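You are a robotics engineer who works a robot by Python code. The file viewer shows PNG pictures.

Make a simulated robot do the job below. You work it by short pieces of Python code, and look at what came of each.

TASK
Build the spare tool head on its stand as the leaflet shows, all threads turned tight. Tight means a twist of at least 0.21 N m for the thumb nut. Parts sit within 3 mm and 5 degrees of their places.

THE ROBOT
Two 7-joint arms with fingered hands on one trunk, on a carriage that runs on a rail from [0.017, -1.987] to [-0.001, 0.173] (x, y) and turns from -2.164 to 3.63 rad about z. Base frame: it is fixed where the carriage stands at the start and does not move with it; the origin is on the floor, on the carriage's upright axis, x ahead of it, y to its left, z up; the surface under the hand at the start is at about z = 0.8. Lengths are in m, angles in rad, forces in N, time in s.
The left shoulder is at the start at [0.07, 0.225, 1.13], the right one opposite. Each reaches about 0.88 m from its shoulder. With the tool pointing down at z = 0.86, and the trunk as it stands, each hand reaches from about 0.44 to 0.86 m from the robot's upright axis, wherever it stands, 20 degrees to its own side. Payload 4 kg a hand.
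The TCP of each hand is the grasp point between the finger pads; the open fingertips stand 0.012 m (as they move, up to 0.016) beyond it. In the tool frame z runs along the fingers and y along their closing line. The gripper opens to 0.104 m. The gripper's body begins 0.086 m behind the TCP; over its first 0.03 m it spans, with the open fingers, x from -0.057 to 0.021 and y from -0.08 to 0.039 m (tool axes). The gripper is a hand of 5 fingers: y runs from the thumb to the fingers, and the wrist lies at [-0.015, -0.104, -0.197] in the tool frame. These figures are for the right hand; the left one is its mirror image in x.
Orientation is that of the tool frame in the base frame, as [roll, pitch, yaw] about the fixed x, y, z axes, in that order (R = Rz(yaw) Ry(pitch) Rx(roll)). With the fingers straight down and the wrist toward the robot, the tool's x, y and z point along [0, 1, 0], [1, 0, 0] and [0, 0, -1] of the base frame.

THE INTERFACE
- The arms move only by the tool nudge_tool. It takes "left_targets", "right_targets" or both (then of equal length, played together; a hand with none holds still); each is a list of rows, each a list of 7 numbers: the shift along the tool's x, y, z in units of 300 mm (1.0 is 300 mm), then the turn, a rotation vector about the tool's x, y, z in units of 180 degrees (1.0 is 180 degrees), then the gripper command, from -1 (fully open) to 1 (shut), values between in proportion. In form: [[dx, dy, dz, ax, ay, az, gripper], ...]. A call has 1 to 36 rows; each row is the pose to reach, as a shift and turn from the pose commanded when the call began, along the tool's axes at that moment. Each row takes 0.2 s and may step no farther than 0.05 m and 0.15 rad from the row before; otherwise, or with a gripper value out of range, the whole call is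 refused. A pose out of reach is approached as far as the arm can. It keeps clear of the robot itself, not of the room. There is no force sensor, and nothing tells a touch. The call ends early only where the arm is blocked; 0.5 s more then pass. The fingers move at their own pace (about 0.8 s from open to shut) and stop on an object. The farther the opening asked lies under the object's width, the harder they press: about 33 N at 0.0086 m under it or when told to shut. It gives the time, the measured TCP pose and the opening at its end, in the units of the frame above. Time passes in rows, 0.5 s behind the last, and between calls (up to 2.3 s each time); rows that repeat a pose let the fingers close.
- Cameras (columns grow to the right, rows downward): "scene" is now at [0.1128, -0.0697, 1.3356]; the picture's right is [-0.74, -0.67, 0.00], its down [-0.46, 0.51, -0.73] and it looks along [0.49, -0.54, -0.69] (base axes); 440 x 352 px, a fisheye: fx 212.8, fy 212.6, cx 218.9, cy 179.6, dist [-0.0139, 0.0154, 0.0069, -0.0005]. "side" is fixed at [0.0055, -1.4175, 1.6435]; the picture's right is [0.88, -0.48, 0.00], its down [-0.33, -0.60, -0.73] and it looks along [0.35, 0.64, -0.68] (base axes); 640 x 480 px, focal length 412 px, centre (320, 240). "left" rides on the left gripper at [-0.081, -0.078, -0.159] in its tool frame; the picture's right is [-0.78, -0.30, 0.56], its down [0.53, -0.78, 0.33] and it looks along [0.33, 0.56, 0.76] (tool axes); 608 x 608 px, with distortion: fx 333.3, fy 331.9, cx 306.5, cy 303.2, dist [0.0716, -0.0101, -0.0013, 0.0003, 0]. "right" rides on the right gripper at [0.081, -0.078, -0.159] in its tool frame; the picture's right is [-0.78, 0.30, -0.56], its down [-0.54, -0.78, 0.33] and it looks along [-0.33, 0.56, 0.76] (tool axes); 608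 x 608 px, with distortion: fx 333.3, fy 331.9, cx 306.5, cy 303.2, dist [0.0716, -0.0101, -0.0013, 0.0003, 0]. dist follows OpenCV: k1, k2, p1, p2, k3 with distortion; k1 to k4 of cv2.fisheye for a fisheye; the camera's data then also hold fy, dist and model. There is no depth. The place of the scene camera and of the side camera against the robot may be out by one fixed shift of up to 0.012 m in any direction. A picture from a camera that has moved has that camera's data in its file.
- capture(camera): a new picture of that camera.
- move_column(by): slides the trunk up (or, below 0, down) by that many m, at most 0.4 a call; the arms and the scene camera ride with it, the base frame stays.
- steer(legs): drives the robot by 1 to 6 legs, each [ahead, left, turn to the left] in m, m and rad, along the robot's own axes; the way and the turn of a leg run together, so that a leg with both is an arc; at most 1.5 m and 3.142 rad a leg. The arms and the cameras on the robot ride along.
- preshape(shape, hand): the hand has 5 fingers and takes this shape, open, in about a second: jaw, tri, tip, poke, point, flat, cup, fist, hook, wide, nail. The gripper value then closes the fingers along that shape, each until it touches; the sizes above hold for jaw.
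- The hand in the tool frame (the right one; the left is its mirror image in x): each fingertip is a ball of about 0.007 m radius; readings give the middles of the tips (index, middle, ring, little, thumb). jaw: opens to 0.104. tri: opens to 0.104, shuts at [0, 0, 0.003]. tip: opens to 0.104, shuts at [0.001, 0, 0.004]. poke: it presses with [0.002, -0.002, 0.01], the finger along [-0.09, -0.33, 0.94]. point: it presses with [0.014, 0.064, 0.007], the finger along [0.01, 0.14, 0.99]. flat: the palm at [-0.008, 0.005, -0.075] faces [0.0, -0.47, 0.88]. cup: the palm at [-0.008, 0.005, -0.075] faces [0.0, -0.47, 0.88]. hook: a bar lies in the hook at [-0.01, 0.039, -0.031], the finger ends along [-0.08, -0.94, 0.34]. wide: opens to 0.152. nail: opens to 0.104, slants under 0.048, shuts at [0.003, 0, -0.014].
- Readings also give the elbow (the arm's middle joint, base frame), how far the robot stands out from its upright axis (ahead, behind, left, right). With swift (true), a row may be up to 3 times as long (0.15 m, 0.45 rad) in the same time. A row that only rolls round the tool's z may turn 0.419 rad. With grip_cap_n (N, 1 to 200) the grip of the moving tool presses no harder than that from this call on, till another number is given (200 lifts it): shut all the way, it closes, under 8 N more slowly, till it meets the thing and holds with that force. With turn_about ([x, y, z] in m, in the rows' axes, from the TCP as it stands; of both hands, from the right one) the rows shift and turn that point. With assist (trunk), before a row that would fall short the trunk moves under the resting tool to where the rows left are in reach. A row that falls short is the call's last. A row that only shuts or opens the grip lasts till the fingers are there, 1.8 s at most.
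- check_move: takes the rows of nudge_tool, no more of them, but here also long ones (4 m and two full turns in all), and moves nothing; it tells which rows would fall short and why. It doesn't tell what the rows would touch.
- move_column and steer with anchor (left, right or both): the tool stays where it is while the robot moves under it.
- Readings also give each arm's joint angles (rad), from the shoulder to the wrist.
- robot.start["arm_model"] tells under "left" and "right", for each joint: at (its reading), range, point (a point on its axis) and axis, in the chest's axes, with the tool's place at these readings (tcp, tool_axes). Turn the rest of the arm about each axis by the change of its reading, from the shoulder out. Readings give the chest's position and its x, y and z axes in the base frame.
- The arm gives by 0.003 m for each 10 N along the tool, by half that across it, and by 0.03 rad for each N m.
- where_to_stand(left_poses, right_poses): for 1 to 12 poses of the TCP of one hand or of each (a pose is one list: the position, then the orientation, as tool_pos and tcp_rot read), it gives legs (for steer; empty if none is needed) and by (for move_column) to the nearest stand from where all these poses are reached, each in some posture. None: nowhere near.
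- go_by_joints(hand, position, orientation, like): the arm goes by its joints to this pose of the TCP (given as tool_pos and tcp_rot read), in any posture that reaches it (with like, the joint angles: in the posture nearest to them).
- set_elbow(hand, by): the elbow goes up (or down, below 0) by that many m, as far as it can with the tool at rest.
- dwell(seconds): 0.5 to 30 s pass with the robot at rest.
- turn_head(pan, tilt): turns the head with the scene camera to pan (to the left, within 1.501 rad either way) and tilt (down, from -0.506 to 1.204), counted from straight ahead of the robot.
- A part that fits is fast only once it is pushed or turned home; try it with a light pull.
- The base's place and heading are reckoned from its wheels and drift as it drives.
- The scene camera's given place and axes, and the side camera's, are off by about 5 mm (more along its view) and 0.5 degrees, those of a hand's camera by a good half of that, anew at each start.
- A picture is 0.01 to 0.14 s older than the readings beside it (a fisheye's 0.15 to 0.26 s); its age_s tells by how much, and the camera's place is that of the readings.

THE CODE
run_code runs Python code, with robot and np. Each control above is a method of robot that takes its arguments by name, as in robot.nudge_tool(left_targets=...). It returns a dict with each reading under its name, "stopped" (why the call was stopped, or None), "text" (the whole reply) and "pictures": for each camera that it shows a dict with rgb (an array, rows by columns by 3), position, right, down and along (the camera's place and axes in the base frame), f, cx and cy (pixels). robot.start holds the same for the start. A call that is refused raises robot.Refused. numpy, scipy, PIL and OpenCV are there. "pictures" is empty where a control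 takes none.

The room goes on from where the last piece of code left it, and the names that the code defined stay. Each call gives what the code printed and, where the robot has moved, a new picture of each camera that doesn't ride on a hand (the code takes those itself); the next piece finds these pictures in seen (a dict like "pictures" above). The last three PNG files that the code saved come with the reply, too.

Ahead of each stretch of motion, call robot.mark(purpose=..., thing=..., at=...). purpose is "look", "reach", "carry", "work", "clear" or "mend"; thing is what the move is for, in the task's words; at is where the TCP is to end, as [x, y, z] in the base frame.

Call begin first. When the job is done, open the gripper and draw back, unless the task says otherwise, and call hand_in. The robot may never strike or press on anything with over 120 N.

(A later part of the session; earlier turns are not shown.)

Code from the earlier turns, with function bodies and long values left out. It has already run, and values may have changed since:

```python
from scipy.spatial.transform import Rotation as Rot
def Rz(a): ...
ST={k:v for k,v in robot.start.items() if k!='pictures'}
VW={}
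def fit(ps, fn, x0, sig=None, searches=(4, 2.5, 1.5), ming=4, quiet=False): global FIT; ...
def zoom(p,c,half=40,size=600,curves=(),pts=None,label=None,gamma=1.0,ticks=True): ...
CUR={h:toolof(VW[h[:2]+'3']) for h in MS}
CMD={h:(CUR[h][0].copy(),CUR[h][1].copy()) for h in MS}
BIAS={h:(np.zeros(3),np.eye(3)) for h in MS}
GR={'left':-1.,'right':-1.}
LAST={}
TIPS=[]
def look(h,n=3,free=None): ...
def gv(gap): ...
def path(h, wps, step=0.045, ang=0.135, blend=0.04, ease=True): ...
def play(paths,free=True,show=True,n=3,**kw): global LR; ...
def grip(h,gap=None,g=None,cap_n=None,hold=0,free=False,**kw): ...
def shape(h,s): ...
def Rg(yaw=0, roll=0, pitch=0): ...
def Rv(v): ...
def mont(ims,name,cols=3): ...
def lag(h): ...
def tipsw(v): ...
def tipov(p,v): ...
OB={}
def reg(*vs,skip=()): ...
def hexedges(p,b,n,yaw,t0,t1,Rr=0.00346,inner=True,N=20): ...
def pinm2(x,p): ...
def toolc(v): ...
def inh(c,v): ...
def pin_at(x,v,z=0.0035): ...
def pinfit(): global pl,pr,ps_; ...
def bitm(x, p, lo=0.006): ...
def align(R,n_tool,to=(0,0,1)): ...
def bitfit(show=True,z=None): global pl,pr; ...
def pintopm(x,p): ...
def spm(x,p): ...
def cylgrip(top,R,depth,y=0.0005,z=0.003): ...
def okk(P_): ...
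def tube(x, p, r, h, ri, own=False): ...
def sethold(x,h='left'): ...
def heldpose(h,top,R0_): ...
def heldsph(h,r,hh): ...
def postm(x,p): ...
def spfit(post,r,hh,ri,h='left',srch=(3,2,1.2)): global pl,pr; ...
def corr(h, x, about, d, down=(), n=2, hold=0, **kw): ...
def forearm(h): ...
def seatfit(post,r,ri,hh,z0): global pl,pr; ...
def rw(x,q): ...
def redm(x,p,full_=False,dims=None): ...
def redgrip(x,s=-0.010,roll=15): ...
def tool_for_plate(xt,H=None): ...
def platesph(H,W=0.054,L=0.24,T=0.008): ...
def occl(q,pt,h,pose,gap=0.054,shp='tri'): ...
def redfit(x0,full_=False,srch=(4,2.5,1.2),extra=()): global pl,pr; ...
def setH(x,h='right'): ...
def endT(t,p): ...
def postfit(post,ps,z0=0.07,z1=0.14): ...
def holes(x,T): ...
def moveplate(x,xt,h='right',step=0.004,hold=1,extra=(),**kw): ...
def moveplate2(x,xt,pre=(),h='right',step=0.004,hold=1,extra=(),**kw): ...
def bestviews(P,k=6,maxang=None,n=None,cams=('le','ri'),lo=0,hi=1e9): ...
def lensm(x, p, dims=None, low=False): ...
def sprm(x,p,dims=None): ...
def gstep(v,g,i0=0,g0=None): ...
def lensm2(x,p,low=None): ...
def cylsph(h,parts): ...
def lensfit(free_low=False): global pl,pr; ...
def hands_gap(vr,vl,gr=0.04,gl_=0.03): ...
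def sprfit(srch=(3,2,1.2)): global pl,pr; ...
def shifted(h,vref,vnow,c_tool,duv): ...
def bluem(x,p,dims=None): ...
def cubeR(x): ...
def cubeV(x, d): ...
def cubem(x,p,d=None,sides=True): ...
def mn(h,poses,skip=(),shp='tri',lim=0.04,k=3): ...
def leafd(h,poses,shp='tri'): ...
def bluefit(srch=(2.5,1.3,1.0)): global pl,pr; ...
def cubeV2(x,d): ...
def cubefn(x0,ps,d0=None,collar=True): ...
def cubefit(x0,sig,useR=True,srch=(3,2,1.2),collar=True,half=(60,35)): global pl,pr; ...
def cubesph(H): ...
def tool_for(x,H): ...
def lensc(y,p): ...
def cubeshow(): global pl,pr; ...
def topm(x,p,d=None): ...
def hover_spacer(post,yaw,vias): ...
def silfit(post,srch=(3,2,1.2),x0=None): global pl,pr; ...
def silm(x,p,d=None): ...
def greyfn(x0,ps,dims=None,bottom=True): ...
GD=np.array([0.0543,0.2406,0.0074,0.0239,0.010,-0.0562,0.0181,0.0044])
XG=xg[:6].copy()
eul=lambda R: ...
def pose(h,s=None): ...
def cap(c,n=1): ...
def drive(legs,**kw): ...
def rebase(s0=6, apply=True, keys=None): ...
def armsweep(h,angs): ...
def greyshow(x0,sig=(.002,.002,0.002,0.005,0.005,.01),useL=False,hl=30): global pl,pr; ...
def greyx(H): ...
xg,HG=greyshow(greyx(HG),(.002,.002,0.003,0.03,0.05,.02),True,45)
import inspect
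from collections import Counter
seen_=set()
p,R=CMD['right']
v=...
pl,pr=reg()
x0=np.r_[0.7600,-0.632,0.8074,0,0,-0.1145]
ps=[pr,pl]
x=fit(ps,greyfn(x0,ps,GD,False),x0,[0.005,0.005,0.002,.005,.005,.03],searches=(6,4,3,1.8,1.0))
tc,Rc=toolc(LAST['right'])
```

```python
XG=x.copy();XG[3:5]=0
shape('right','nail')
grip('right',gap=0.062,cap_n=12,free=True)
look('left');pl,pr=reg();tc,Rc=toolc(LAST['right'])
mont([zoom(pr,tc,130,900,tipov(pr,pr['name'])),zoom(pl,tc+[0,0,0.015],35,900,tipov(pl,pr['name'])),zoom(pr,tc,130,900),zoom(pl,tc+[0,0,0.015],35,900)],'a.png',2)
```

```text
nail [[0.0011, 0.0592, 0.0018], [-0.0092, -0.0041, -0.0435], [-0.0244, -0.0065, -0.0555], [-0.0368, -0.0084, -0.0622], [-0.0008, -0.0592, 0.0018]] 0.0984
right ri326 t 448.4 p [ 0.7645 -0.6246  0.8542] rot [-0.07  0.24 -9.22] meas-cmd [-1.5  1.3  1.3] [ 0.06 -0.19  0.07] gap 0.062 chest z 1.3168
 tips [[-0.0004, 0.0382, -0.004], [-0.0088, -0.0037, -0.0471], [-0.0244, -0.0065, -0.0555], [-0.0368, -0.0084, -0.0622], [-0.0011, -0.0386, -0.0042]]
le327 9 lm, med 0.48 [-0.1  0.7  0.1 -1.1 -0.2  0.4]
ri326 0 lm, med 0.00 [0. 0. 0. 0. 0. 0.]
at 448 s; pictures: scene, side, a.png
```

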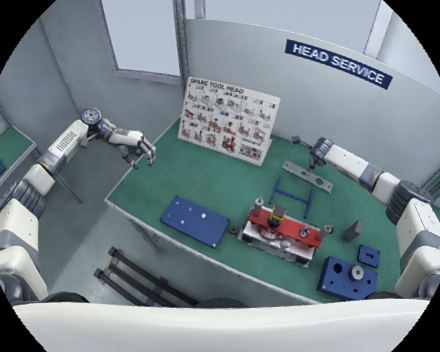

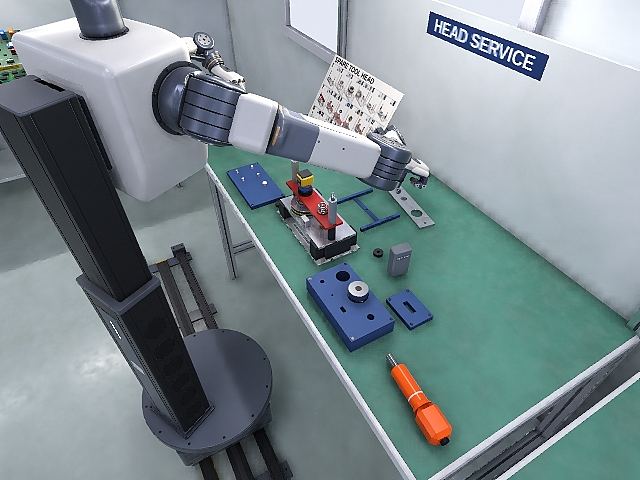

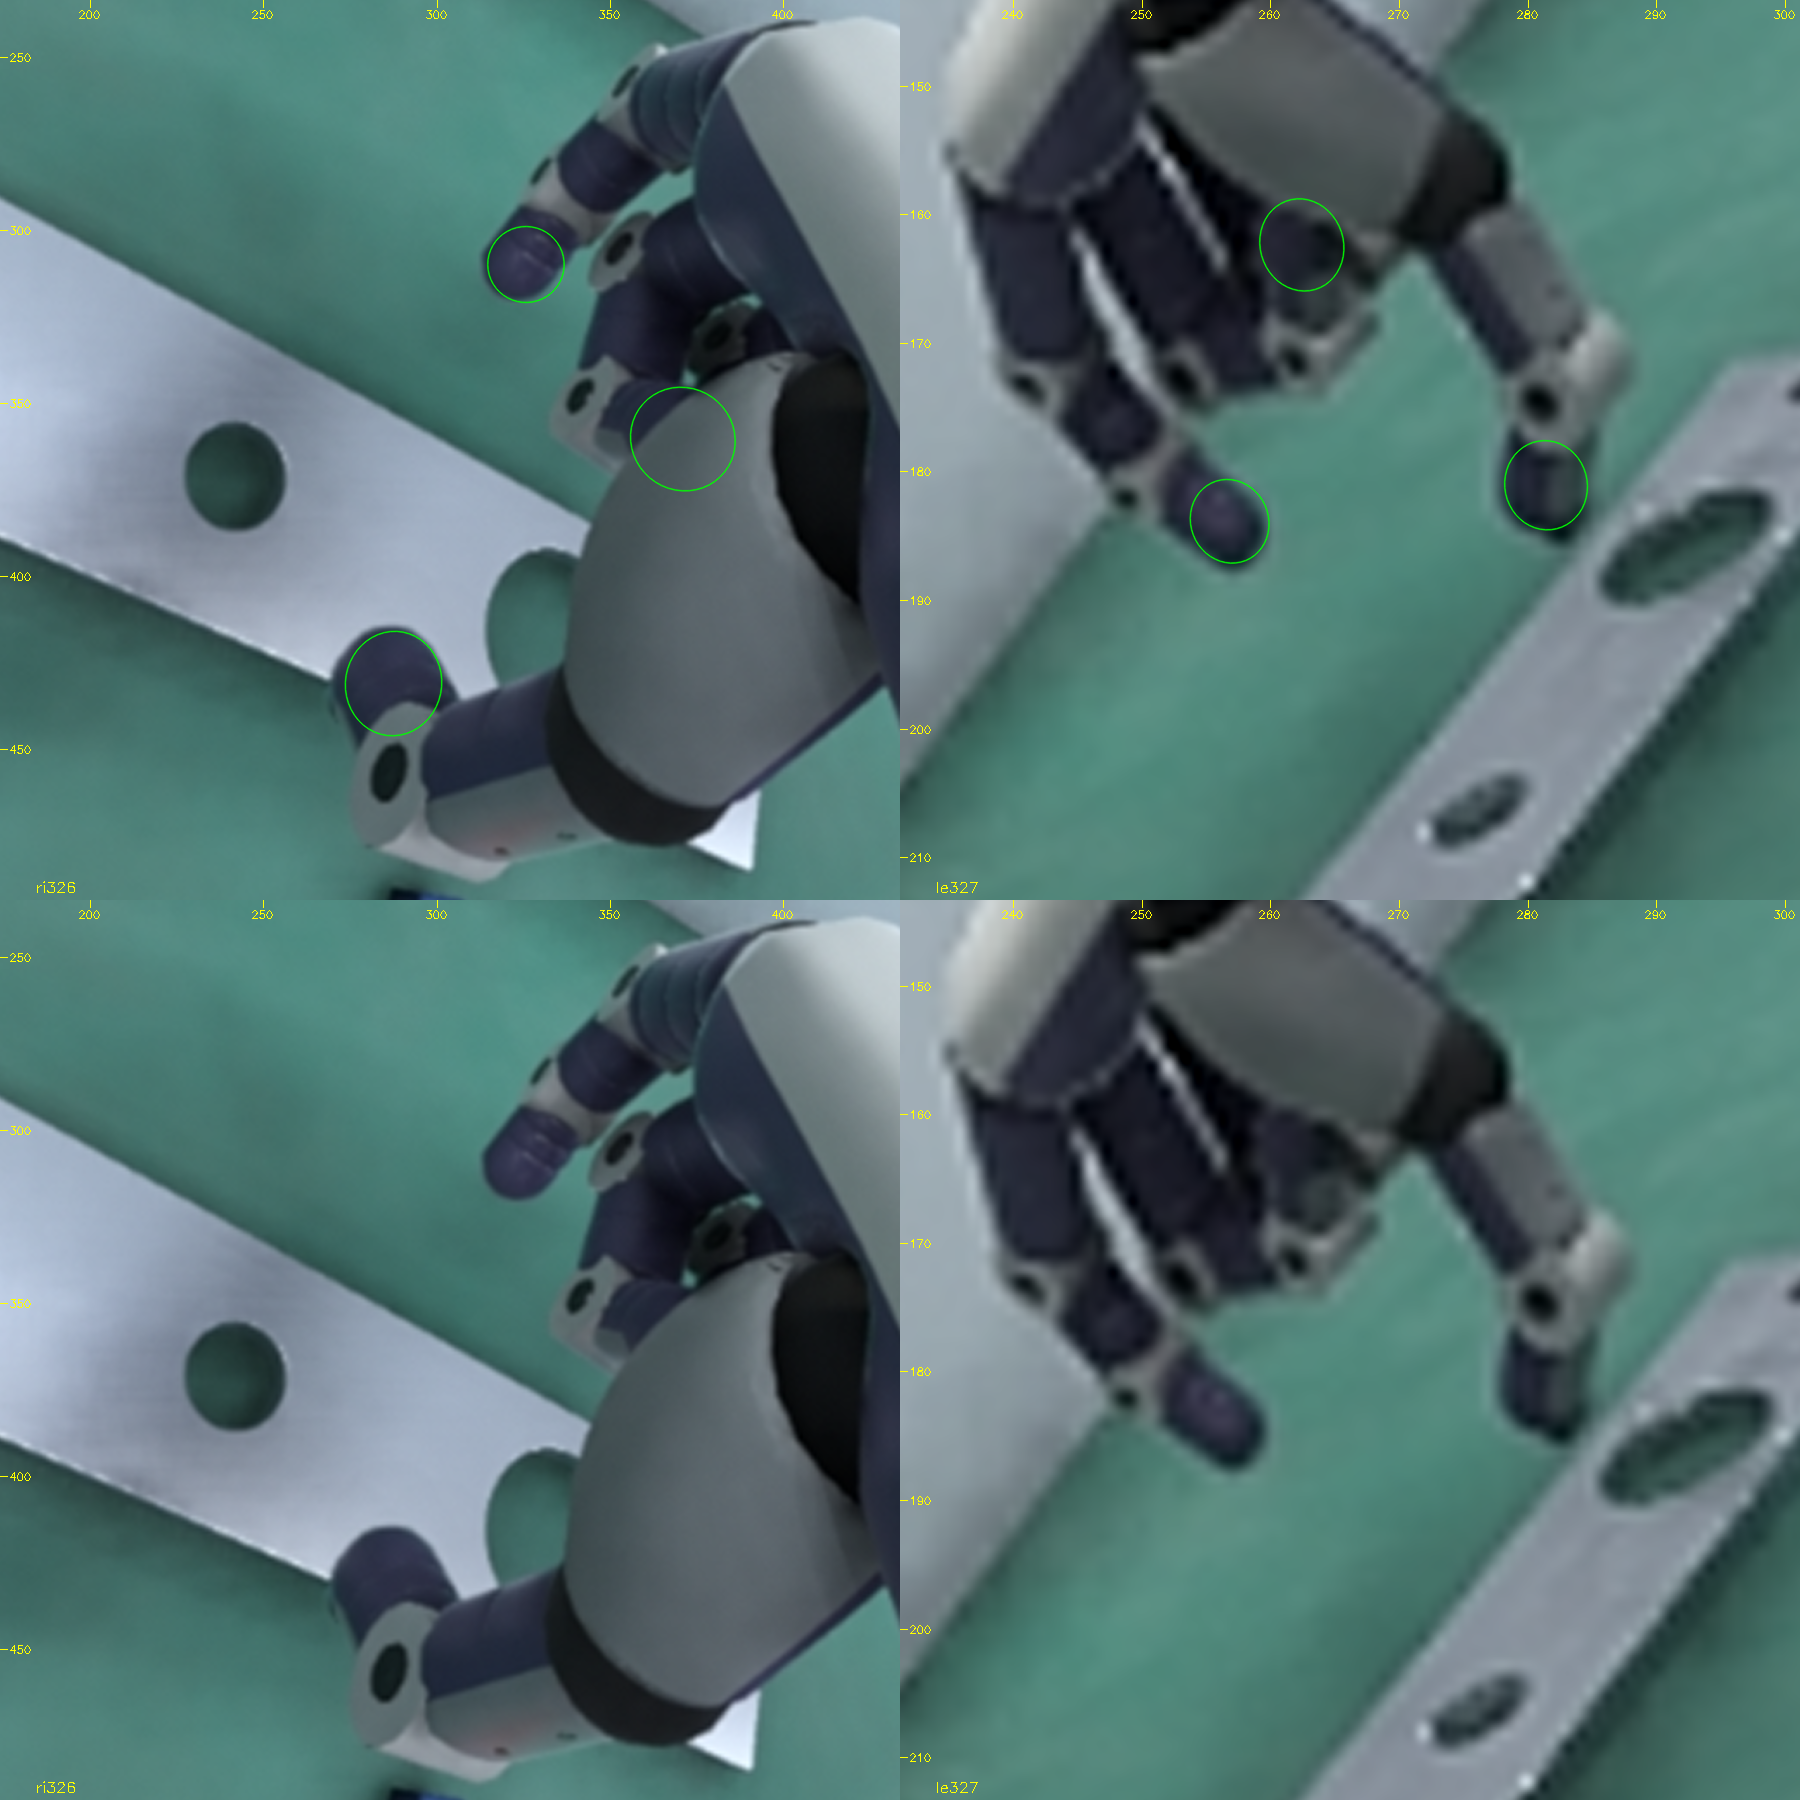

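```python
print(OB['railR'] if not isinstance(OB['railR'],np.ndarray) else OB['railR'].shape)
def greymeas(x0,sig=(0.003,0.003,0.001,.003,.003,.02),useL=False):
    global pl,pr
    look('left');pl,pr=reg();ps=[pr,pl] if useL else [pr]
    x=fit(ps,greyfn(x0,ps,GD,False),x0,list(sig),searches=(4,3,1.8,1.0));tc,Rc=toolc(LAST['right'])
    t=tipsw(pr['name']);R=Rv(x[3:6])
    print('rpy',np.round(Rot.from_rotvec(x[3:6]).as_euler('xyz',degrees=True),2),'tips in plate',np.round((t-x[:3])@R*1000,1).tolist(),'tc',tc)
    return x
x=greymeas(XG)
yaw=np.degrees(x[5]);Rt=Rg(yaw)
cog=rw(x,[0,0.0043,0]);tc,Rc=toolc(LAST['right'])
pt=cog-Rt@np.array([-0.0007,-0.0002,0]);pt[2]=0.8135;pt+=CUR['right'][0]-tc
print(pt)
robot.mark(purpose='reach',thing='grey top plate',at=[float(pt[0]),float(pt[1]),0.802])
v=path('right',[(pt+[0,0,0.012],Rt,None,0.025),(pt,Rt,None,0.012)])
if okk({'right':v}):
    play({'right':v});x=greymeas(x)
    tc,Rc=toolc(LAST['right'])
    mont([zoom(pr,tc,130,900,tipov(pr,pr['name'])+greyfn(x,[pr],GD)(x,pr)),zoom(pl,tc+[0,0,0.005],35,900)],'a.png',2)
```

```text
('b', array([ 0.63 , -0.665]), array([0.07  , 0.0055]), 0.7995, 0.81, 0.5)
le328 10 lm, med 0.61 [-0.2  0.8  0.  -0.7 -0.   0.3]
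ri326 0 lm, med 0.00 [0. 0. 0. 0. 0. 0.]
fit [ 0.76   -0.6307  0.8069 -0.0007  0.0008 -0.1259] sd [0.13 0.11 0.27 2.55 2.85 1.68] inl 88/148 med 0.17
rpy [-0.04  0.04 -7.21] tips in plate [[41.9, 4.9, 51.2], [-0.1, -2.0, 94.4], [-34.9, 6.9, 51.7]] tc [ 0.7645 -0.6246  0.8542]
[ 0.7608 -0.6258  0.8135]
every row is in reach
right ri329 t 449.6 p [ 0.7607 -0.6263  0.8141] rot [-0.06  0.24 -7.33] meas-cmd [-1.7  0.8  1.9] [ 0.03  0.06 -0.05] gap 0.0622 chest z 1.3165
le330 8 lm, med 0.47 [-0.1  0.7  0.1 -1.3 -0.3  0.3]
ri329 0 lm, med 0.00 [0. 0. 0. 0. 0. 0.]
fit [ 0.7598 -0.6306  0.8068 -0.0018  0.0016 -0.1266] sd [0.13 0.11 0.22 2.26 2.73 1.44] inl 78/148 med 0.15
rpy [-0.11  0.08 -7.25] tips in plate [[38.6, 3.8, 11.2], [-3.2, -4.6, 54.4], [-39.0, 4.9, 11.0]] tc [ 0.7607 -0.6263  0.8141]
at 450 s; pictures: scene, side, a.png
```

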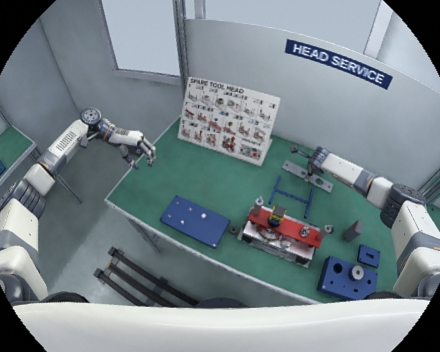

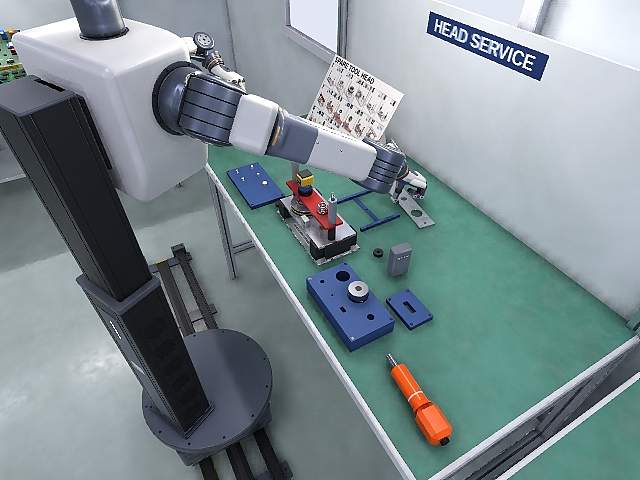

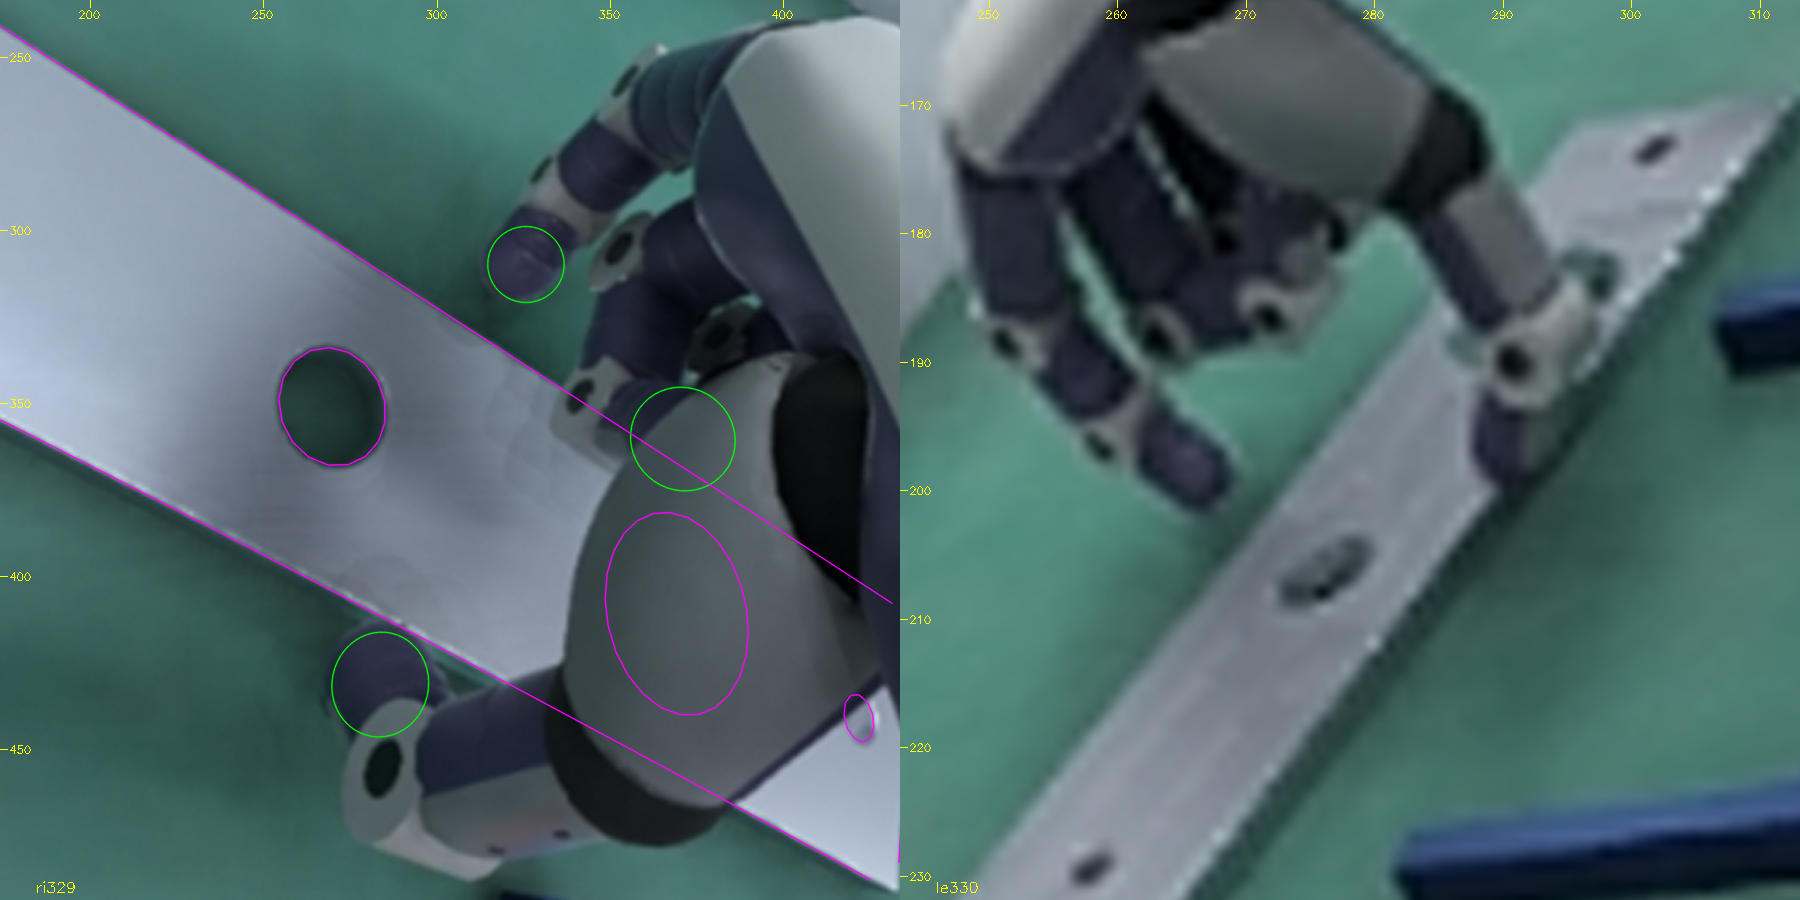

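```python
p,R=CMD['right']
v=[(p+[0,0,-0.007],R,GR['right']),(p+[0,0,-0.012],R,GR['right']),(p+[0,0,-0.0135],R,GR['right']),(p+[0,0,-0.0135],R,1.0),(p+[0,0,-0.0135],R,1.0)]
play({'right':v},free=False,grip_cap_n=10)
print(ST['right_fingertips'])
x=greymeas(x,sig=(0.003,0.003,0.002,.02,.03,.02),useL=False)
tc,Rc=toolc(LAST['right'])
mont([zoom(pr,tc,130,900,tipov(pr,pr['name'])+greyfn(x,[pr],GD)(x,pr)),zoom(pl,tc+[0,0,0.005],35,900)],'a.png',2)
```

```text
right ri331 t 451.3 p [ 0.759  -0.627   0.8013] rot [-0.01  0.3  -7.21] meas-cmd [-3.3  0.1  2.7] [0.08 0.11 0.08] gap 0.0491 chest z 1.3165
[[0.0011, 0.0304, -0.0133], [-0.0088, -0.0037, -0.0471], [-0.0244, -0.0065, -0.0555], [-0.0368, -0.0084, -0.0622], [0.001, -0.0321, -0.0139]]
le332 9 lm, med 0.52 [-0.2  0.7  0.1 -0.9 -0.1  0.2]
ri331 0 lm, med 0.00 [0. 0. 0. 0. 0. 0.]
fit [ 0.7591 -0.6302  0.8068 -0.0038  0.0034 -0.1276] sd [0.16 0.12 0.3  3.99 6.84 1.83] inl 64/148 med 0.13
rpy [-0.23  0.18 -7.31] tips in plate [[30.0, 4.3, 7.8], [-4.0, -5.8, 41.6], [-32.5, 4.1, 8.5]] tc [ 0.759  -0.627   0.8013]
at 451 s; pictures: scene, side, a.png
```

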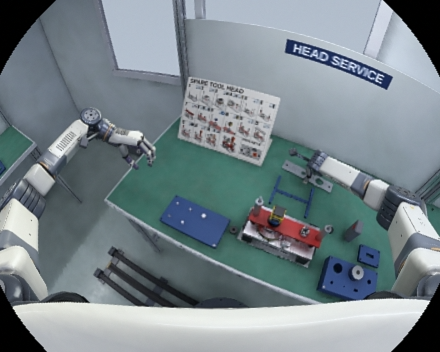

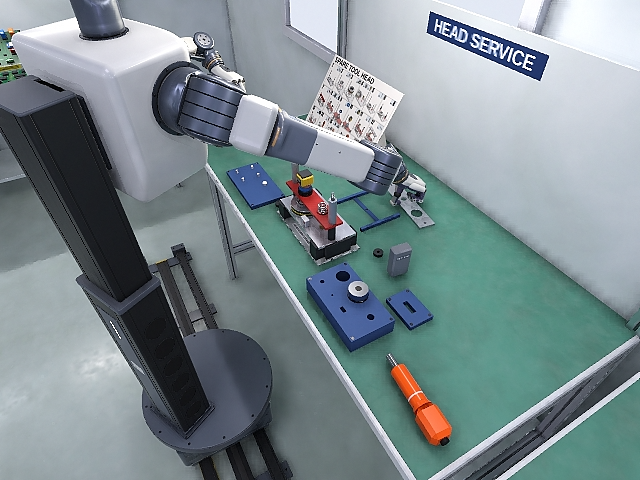

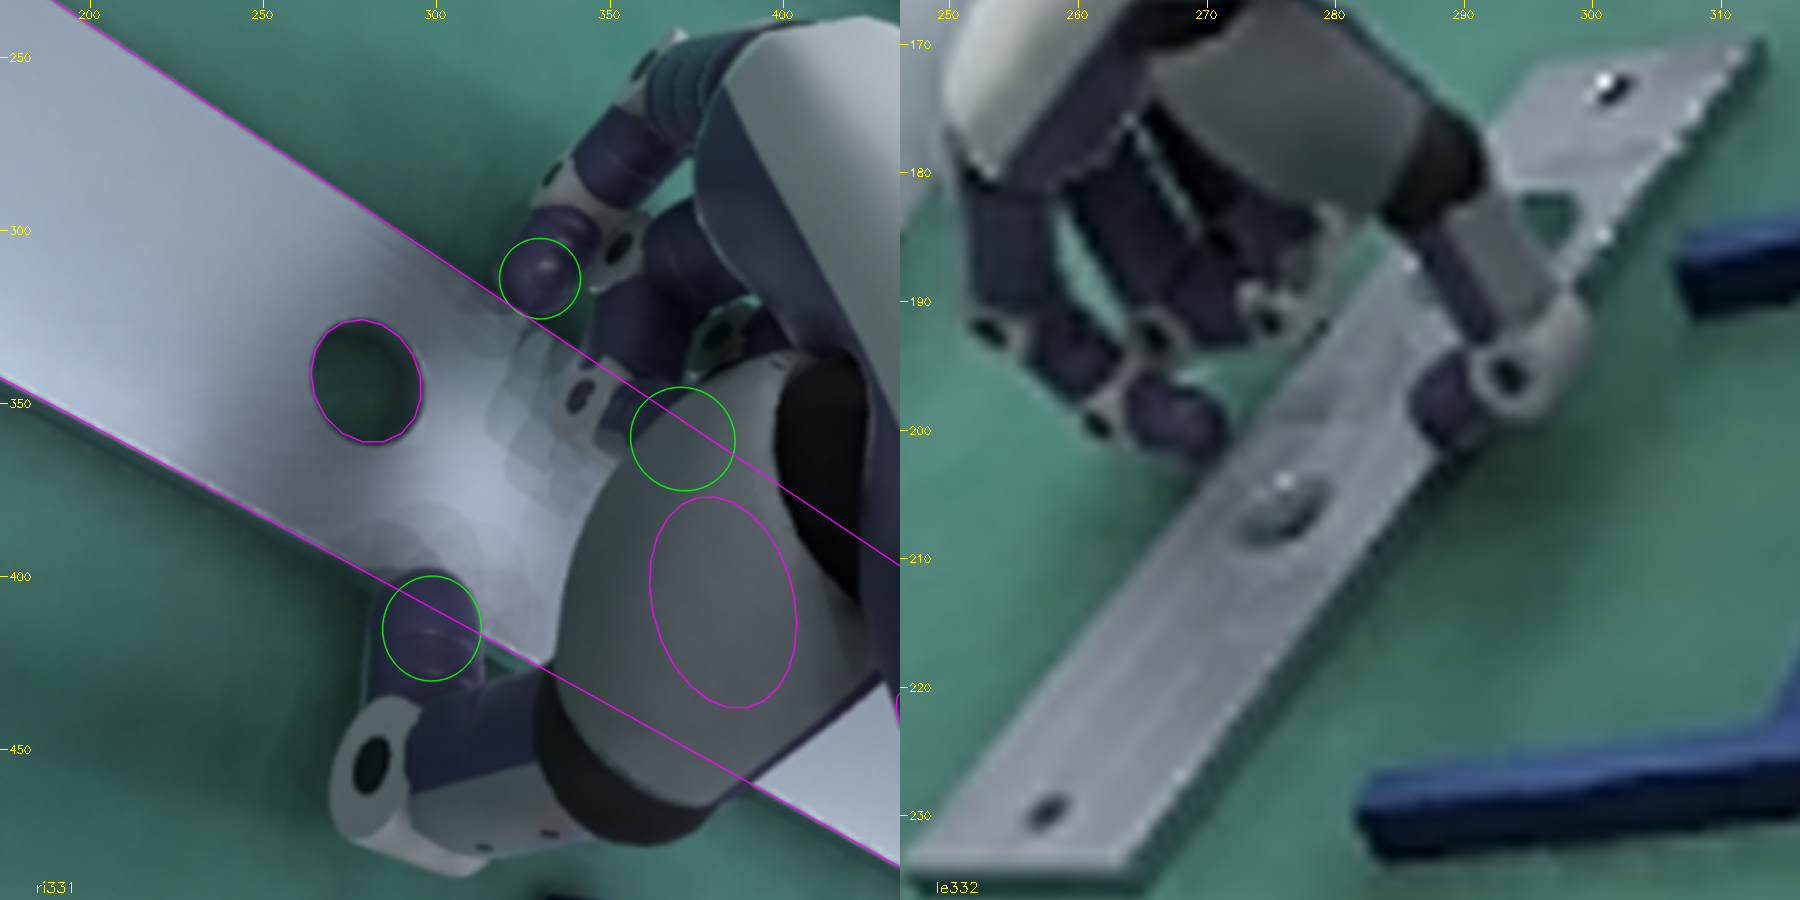

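```python
p,R=CMD['right'];ex=Rz(-7.3)@np.array([1,0,0.])
g1=gv(0.0575)
v=[(p+ex*0.0012,R,g1),(p+ex*0.0012,R,g1),(p+ex*0.0012+[0,0,-0.002],R,g1)]
play({'right':v},free=False,grip_cap_n=10)
print(ST['right_fingertips'])
x=greymeas(x,sig=(0.003,0.003,0.002,.02,.03,.02),useL=False)
tc,Rc=toolc(LAST['right'])
mont([zoom(pr,tc,130,900,tipov(pr,pr['name'])+greyfn(x,[pr],GD)(x,pr)),zoom(pl,tc+[0,0,0.005],25,900)],'a.png',2)
```

```text
right ri333 t 452.5 p [ 0.7626 -0.6281  0.8012] rot [ 0.05 -0.1  -7.36] meas-cmd [-0.9 -0.8  4.5] [ 0.1  -0.29 -0.08] gap 0.0572 chest z 1.3159
[[-0.0002, 0.0351, -0.0069], [-0.0087, -0.0031, -0.0484], [-0.0244, -0.0065, -0.0555], [-0.0363, -0.0078, -0.0621], [0.0001, -0.0361, -0.0079]]
le334 12 lm, med 0.63 [-0.4  0.7 -0.2 -0.6  0.1  0.1]
ri333 0 lm, med 0.00 [0. 0. 0. 0. 0. 0.]
fit [ 0.7611 -0.6316  0.8064 -0.006   0.0004 -0.1316] sd [0.16 0.14 0.28 4.09 6.81 1.78] inl 66/148 med 0.10
rpy [-0.35  0.   -7.54] tips in plate [[36.2, 3.6, 1.7], [-2.1, -5.3, 43.1], [-35.1, 3.7, 2.6]] tc [ 0.7626 -0.6281  0.8012]
at 453 s; pictures: scene, side, a.png
```

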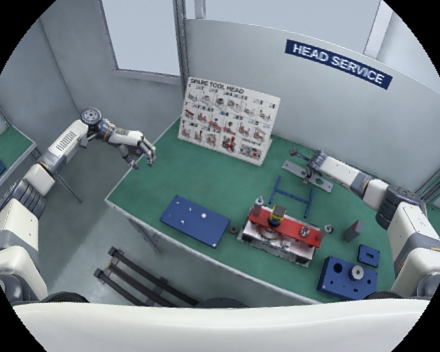

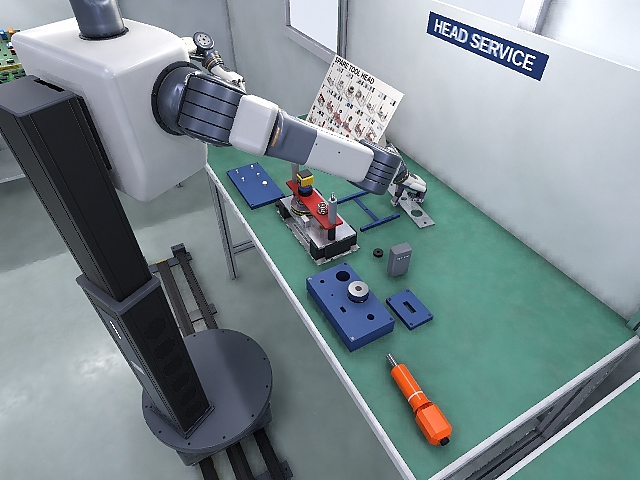

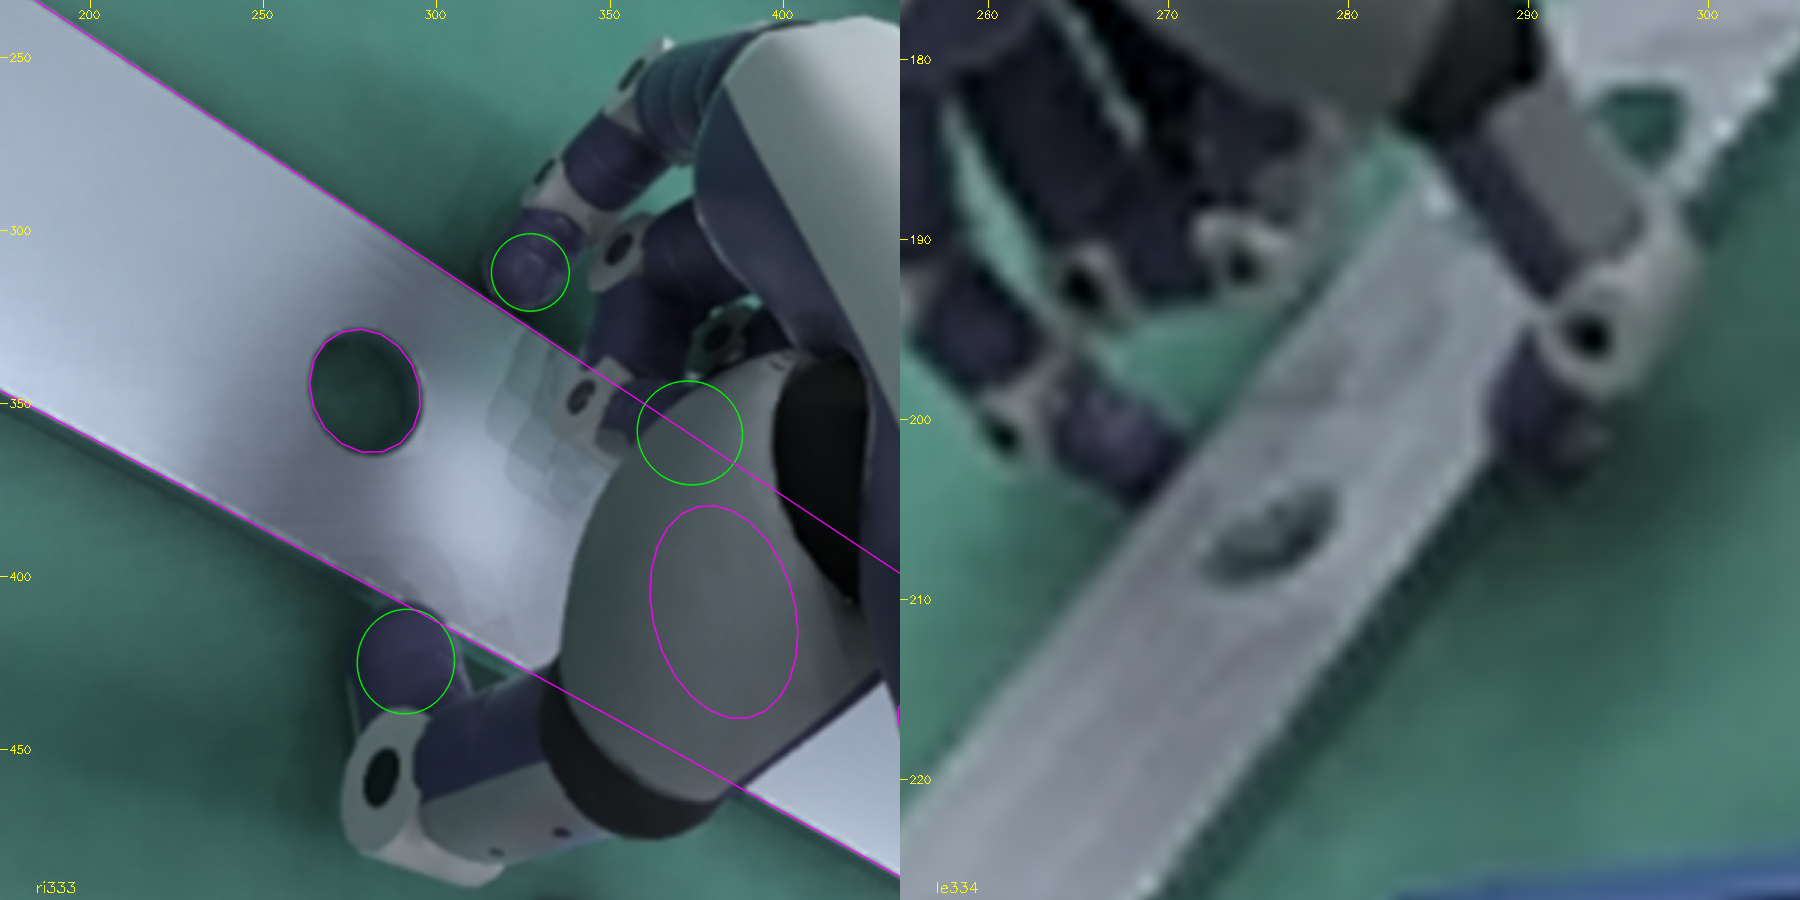

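```python
p,R=CMD['right']
v=[(p+[0,0,-0.0025],R,g1),(p+[0,0,-0.0025],R,1.0),(p+[0,0,-0.0025],R,1.0)]
play({'right':v},free=False,grip_cap_n=10)
print(ST['right_fingertips'])
x=greymeas(x,sig=(0.003,0.003,0.002,.02,.03,.02),useL=False)
tc,Rc=toolc(LAST['right'])
mont([zoom(pr,tc,130,900,tipov(pr,pr['name'])+greyfn(x,[pr],GD)(x,pr)),zoom(pl,tc+[0,0,0.005],25,900)],'a.png',2)
```

```text
right ri335 t 453.6 p [ 0.762  -0.6263  0.7988] rot [ 0.07  0.01 -7.35] meas-cmd [-1.6  1.   4.6] [ 0.13 -0.19 -0.06] gap 0.052 chest z 1.3159
[[0.0013, 0.0325, -0.0117], [-0.009, -0.0035, -0.0516], [-0.0252, -0.0075, -0.0592], [-0.0367, -0.0078, -0.0655], [0.0001, -0.0331, -0.0107]]
le336 12 lm, med 0.59 [-0.1  0.7 -0.1 -1.  -0.1  0.1]
ri335 0 lm, med 0.00 [0. 0. 0. 0. 0. 0.]
fit [ 0.7618 -0.6295  0.8072 -0.0026  0.0002 -0.1311] sd [0.25 0.15 0.61 7.78 6.84 3.05] inl 61/148 med 0.12
rpy [-0.15  0.   -7.51] tips in plate [[32.2, 4.6, 3.3], [-3.8, -6.0, 43.2], [-33.4, 3.2, 2.3]] tc [ 0.762  -0.6263  0.7988]
at 454 s; pictures: scene, side, a.png
```

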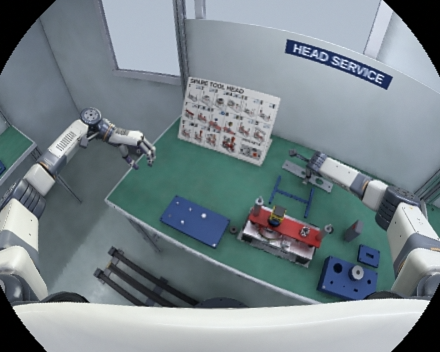

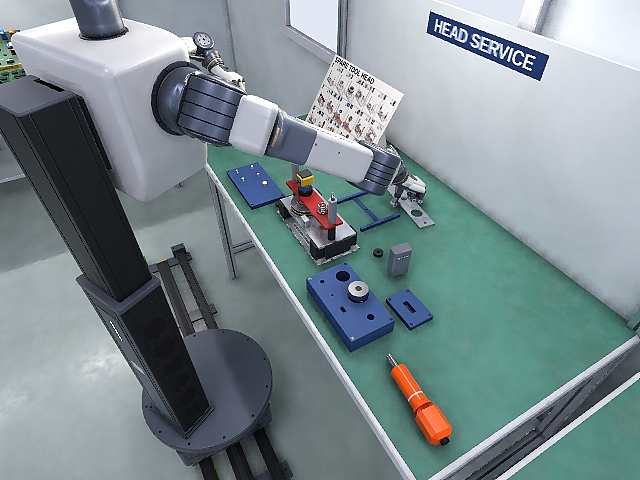

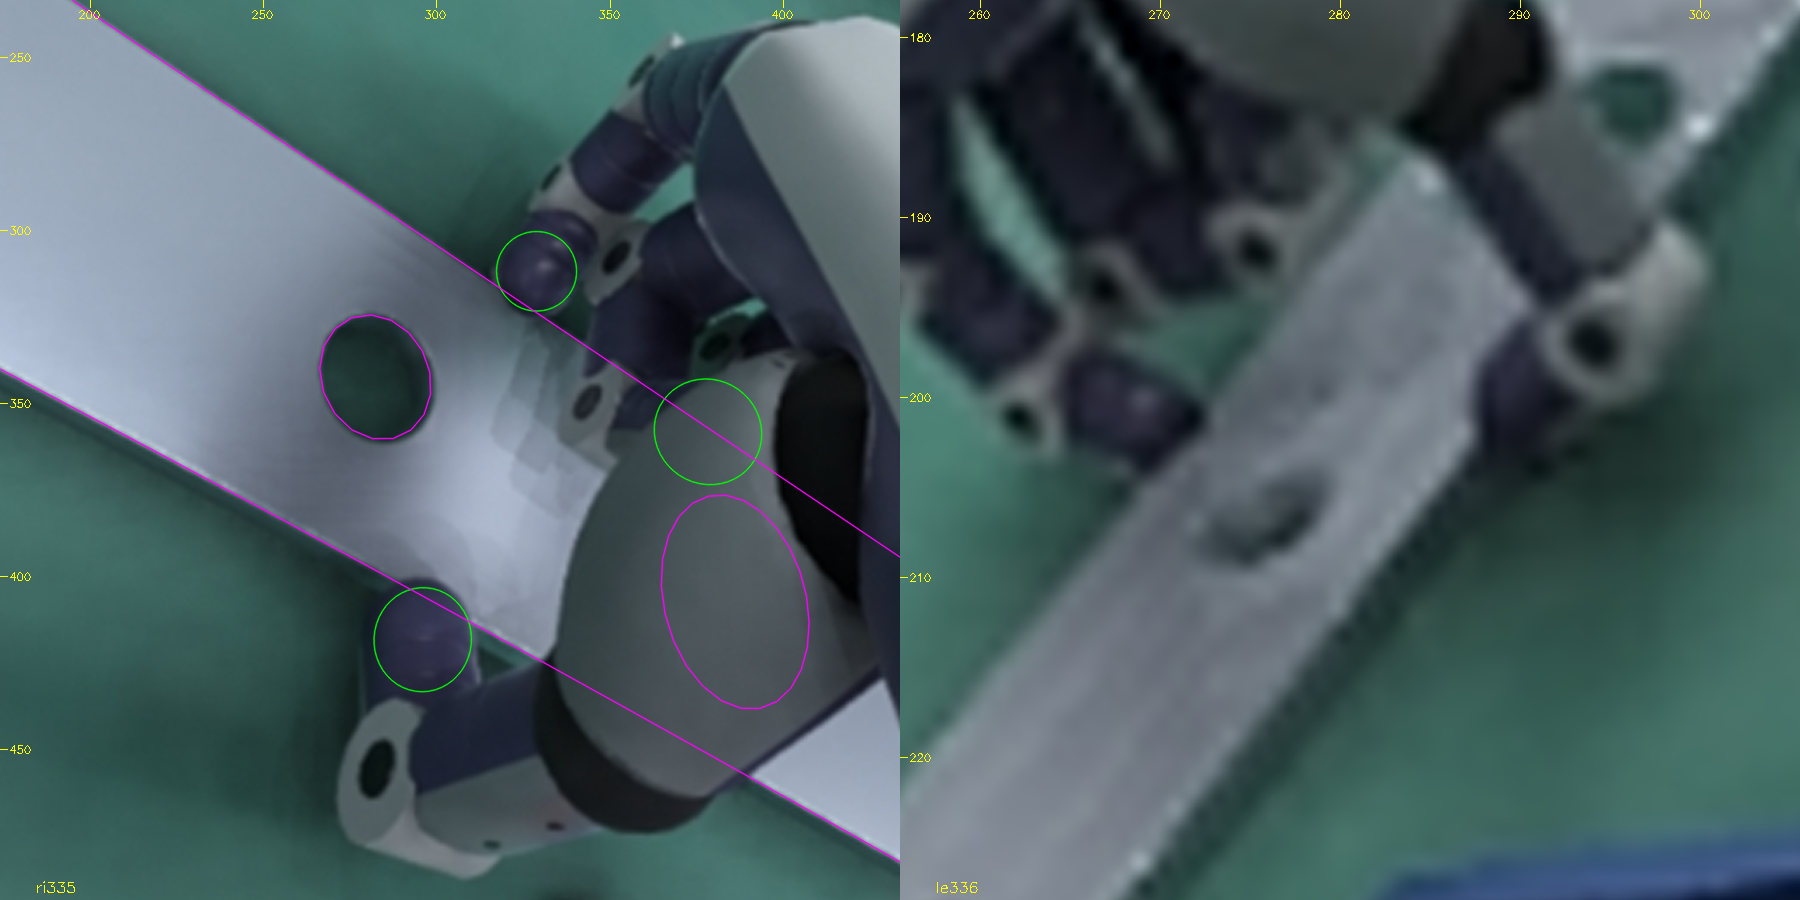

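```python
robot.mark(purpose='carry',thing='grey top plate',at=[0.762,-0.6263,0.809])
p,R=CMD['right']
v=[(p+[0,0,0.004],R,1.0),(p+[0,0,0.011],R,1.0)]
play({'right':v},free=False)
print(ST['right_fingertips'])
x0=x.copy();x0[2]+=0.005
x=greymeas(x0,sig=(0.003,0.003,0.005,.04,.04,.02),useL=True)
tc,Rc=toolc(LAST['right'])
mont([zoom(pr,tc,230,900,tipov(pr,pr['name'])+greyfn(x,[pr],GD)(x,pr)),zoom(pl,tc+[0,0,0.005],45,900)],'a.png',2)
```

```text
right ri337 t 454.5 p [ 0.7621 -0.6298  0.8052] rot [-0.12  0.16 -7.34] meas-cmd [-1.4 -2.6  0. ] [-0.04 -0.02 -0.06] gap 0.0518 chest z 1.3155
[[0.0013, 0.0298, -0.0119], [-0.008, -0.0025, -0.0575], [-0.0247, -0.006, -0.0648], [-0.0369, -0.0058, -0.0702], [0.001, -0.0315, -0.0107]]
le338 13 lm, med 0.36 [-0.4 -0.1 -0.   0.2 -0.6 -0.2]
ri337 0 lm, med 0.00 [0. 0. 0. 0. 0. 0.]
fit [ 0.7612 -0.6321  0.8096 -0.0163 -0.0164 -0.139 ] sd [0.12 0.12 0.18 2.52 5.88 1.33] inl 193/296 med 0.20
rpy [-0.87 -1.   -7.96] tips in plate [[30.5, 3.9, 6.9], [-0.8, -6.4, 53.0], [-30.8, 2.9, 6.9]] tc [ 0.7621 -0.6298  0.8052]
at 455 s; pictures: scene, side, a.png
```

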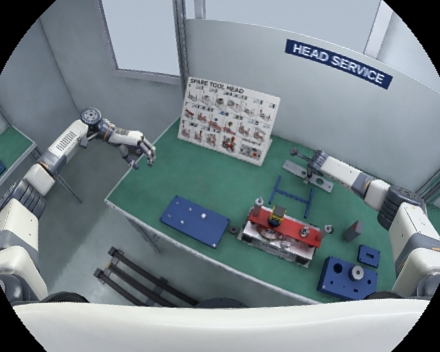

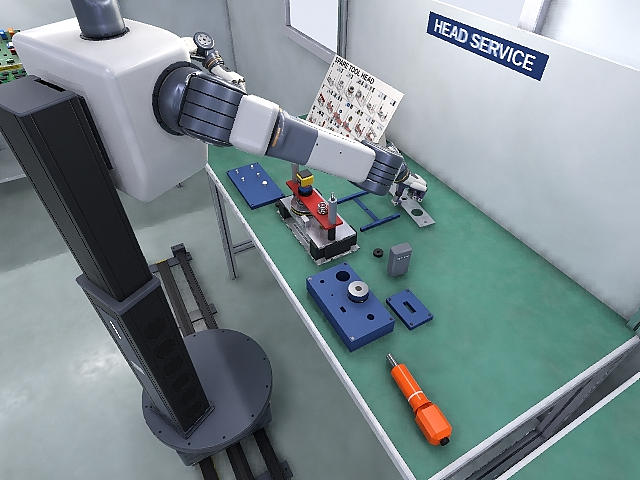

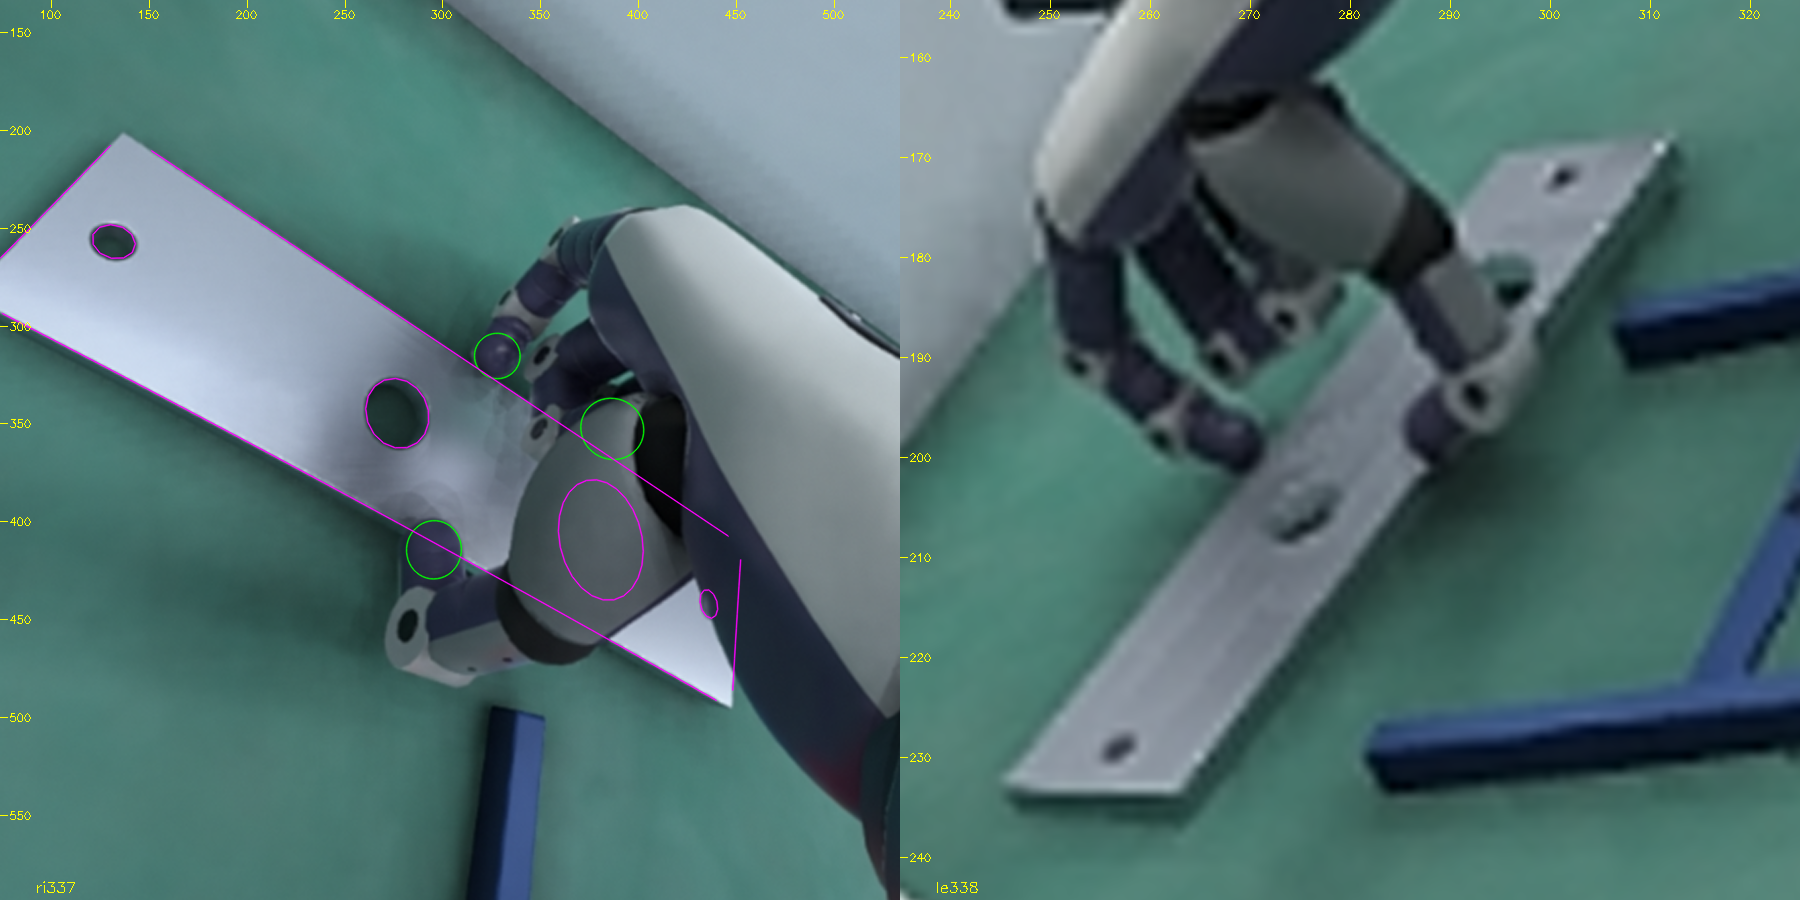

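```python
p,R=CMD['right']
v=[(p,R,1.0),(p+[0,0,0.003],R,1.0),(p+[0,0,0.008],R,1.0)]
play({'right':v},free=False,grip_cap_n=20)
print(ST['right_fingertips'])
x0=x.copy();x0[2]+=0.007
x=greymeas(x0,sig=(0.003,0.003,0.005,.06,.04,.02),useL=True)
tc,Rc=toolc(LAST['right'])
mont([zoom(pr,tc,230,900,tipov(pr,pr['name'])+greyfn(x,[pr],GD)(x,pr)),zoom(pl,tc+[0,0,0.005],45,900,greyfn(x,[pl],GD)(x,pl)),zoom(pr,tc,100,900),zoom(pl,tc+[0,0,0.005],45,900)],'a.png',2)
```

```text
right ri339 t 455.6 p [ 0.7637 -0.6277  0.8145] rot [ 0.06  0.08 -7.29] meas-cmd [ 0.2 -0.5  1.4] [ 0.12 -0.11 -0.01] gap 0.0521 chest z 1.3155
[[0.0013, 0.0298, -0.0119], [-0.0087, -0.0017, -0.0568], [-0.0248, -0.0047, -0.0643], [-0.0373, -0.0064, -0.0693], [0.001, -0.0315, -0.0107]]
le340 13 lm, med 0.31 [-0.3  0.   0.1  0.2 -0.5 -0.2]
ri339 0 lm, med 0.00 [0. 0. 0. 0. 0. 0.]
fit [ 0.7629 -0.6298  0.8188 -0.0944 -0.0182 -0.1462] sd [0.13 0.13 0.23 2.83 5.92 1.52] inl 185/296 med 0.15
rpy [-5.31 -1.43 -8.32] tips in plate [[30.5, 3.4, 7.1], [0.4, -11.4, 51.6], [-30.8, 1.9, 7.4]] tc [ 0.7637 -0.6277  0.8145]
at 456 s; pictures: scene, side, a.png
```

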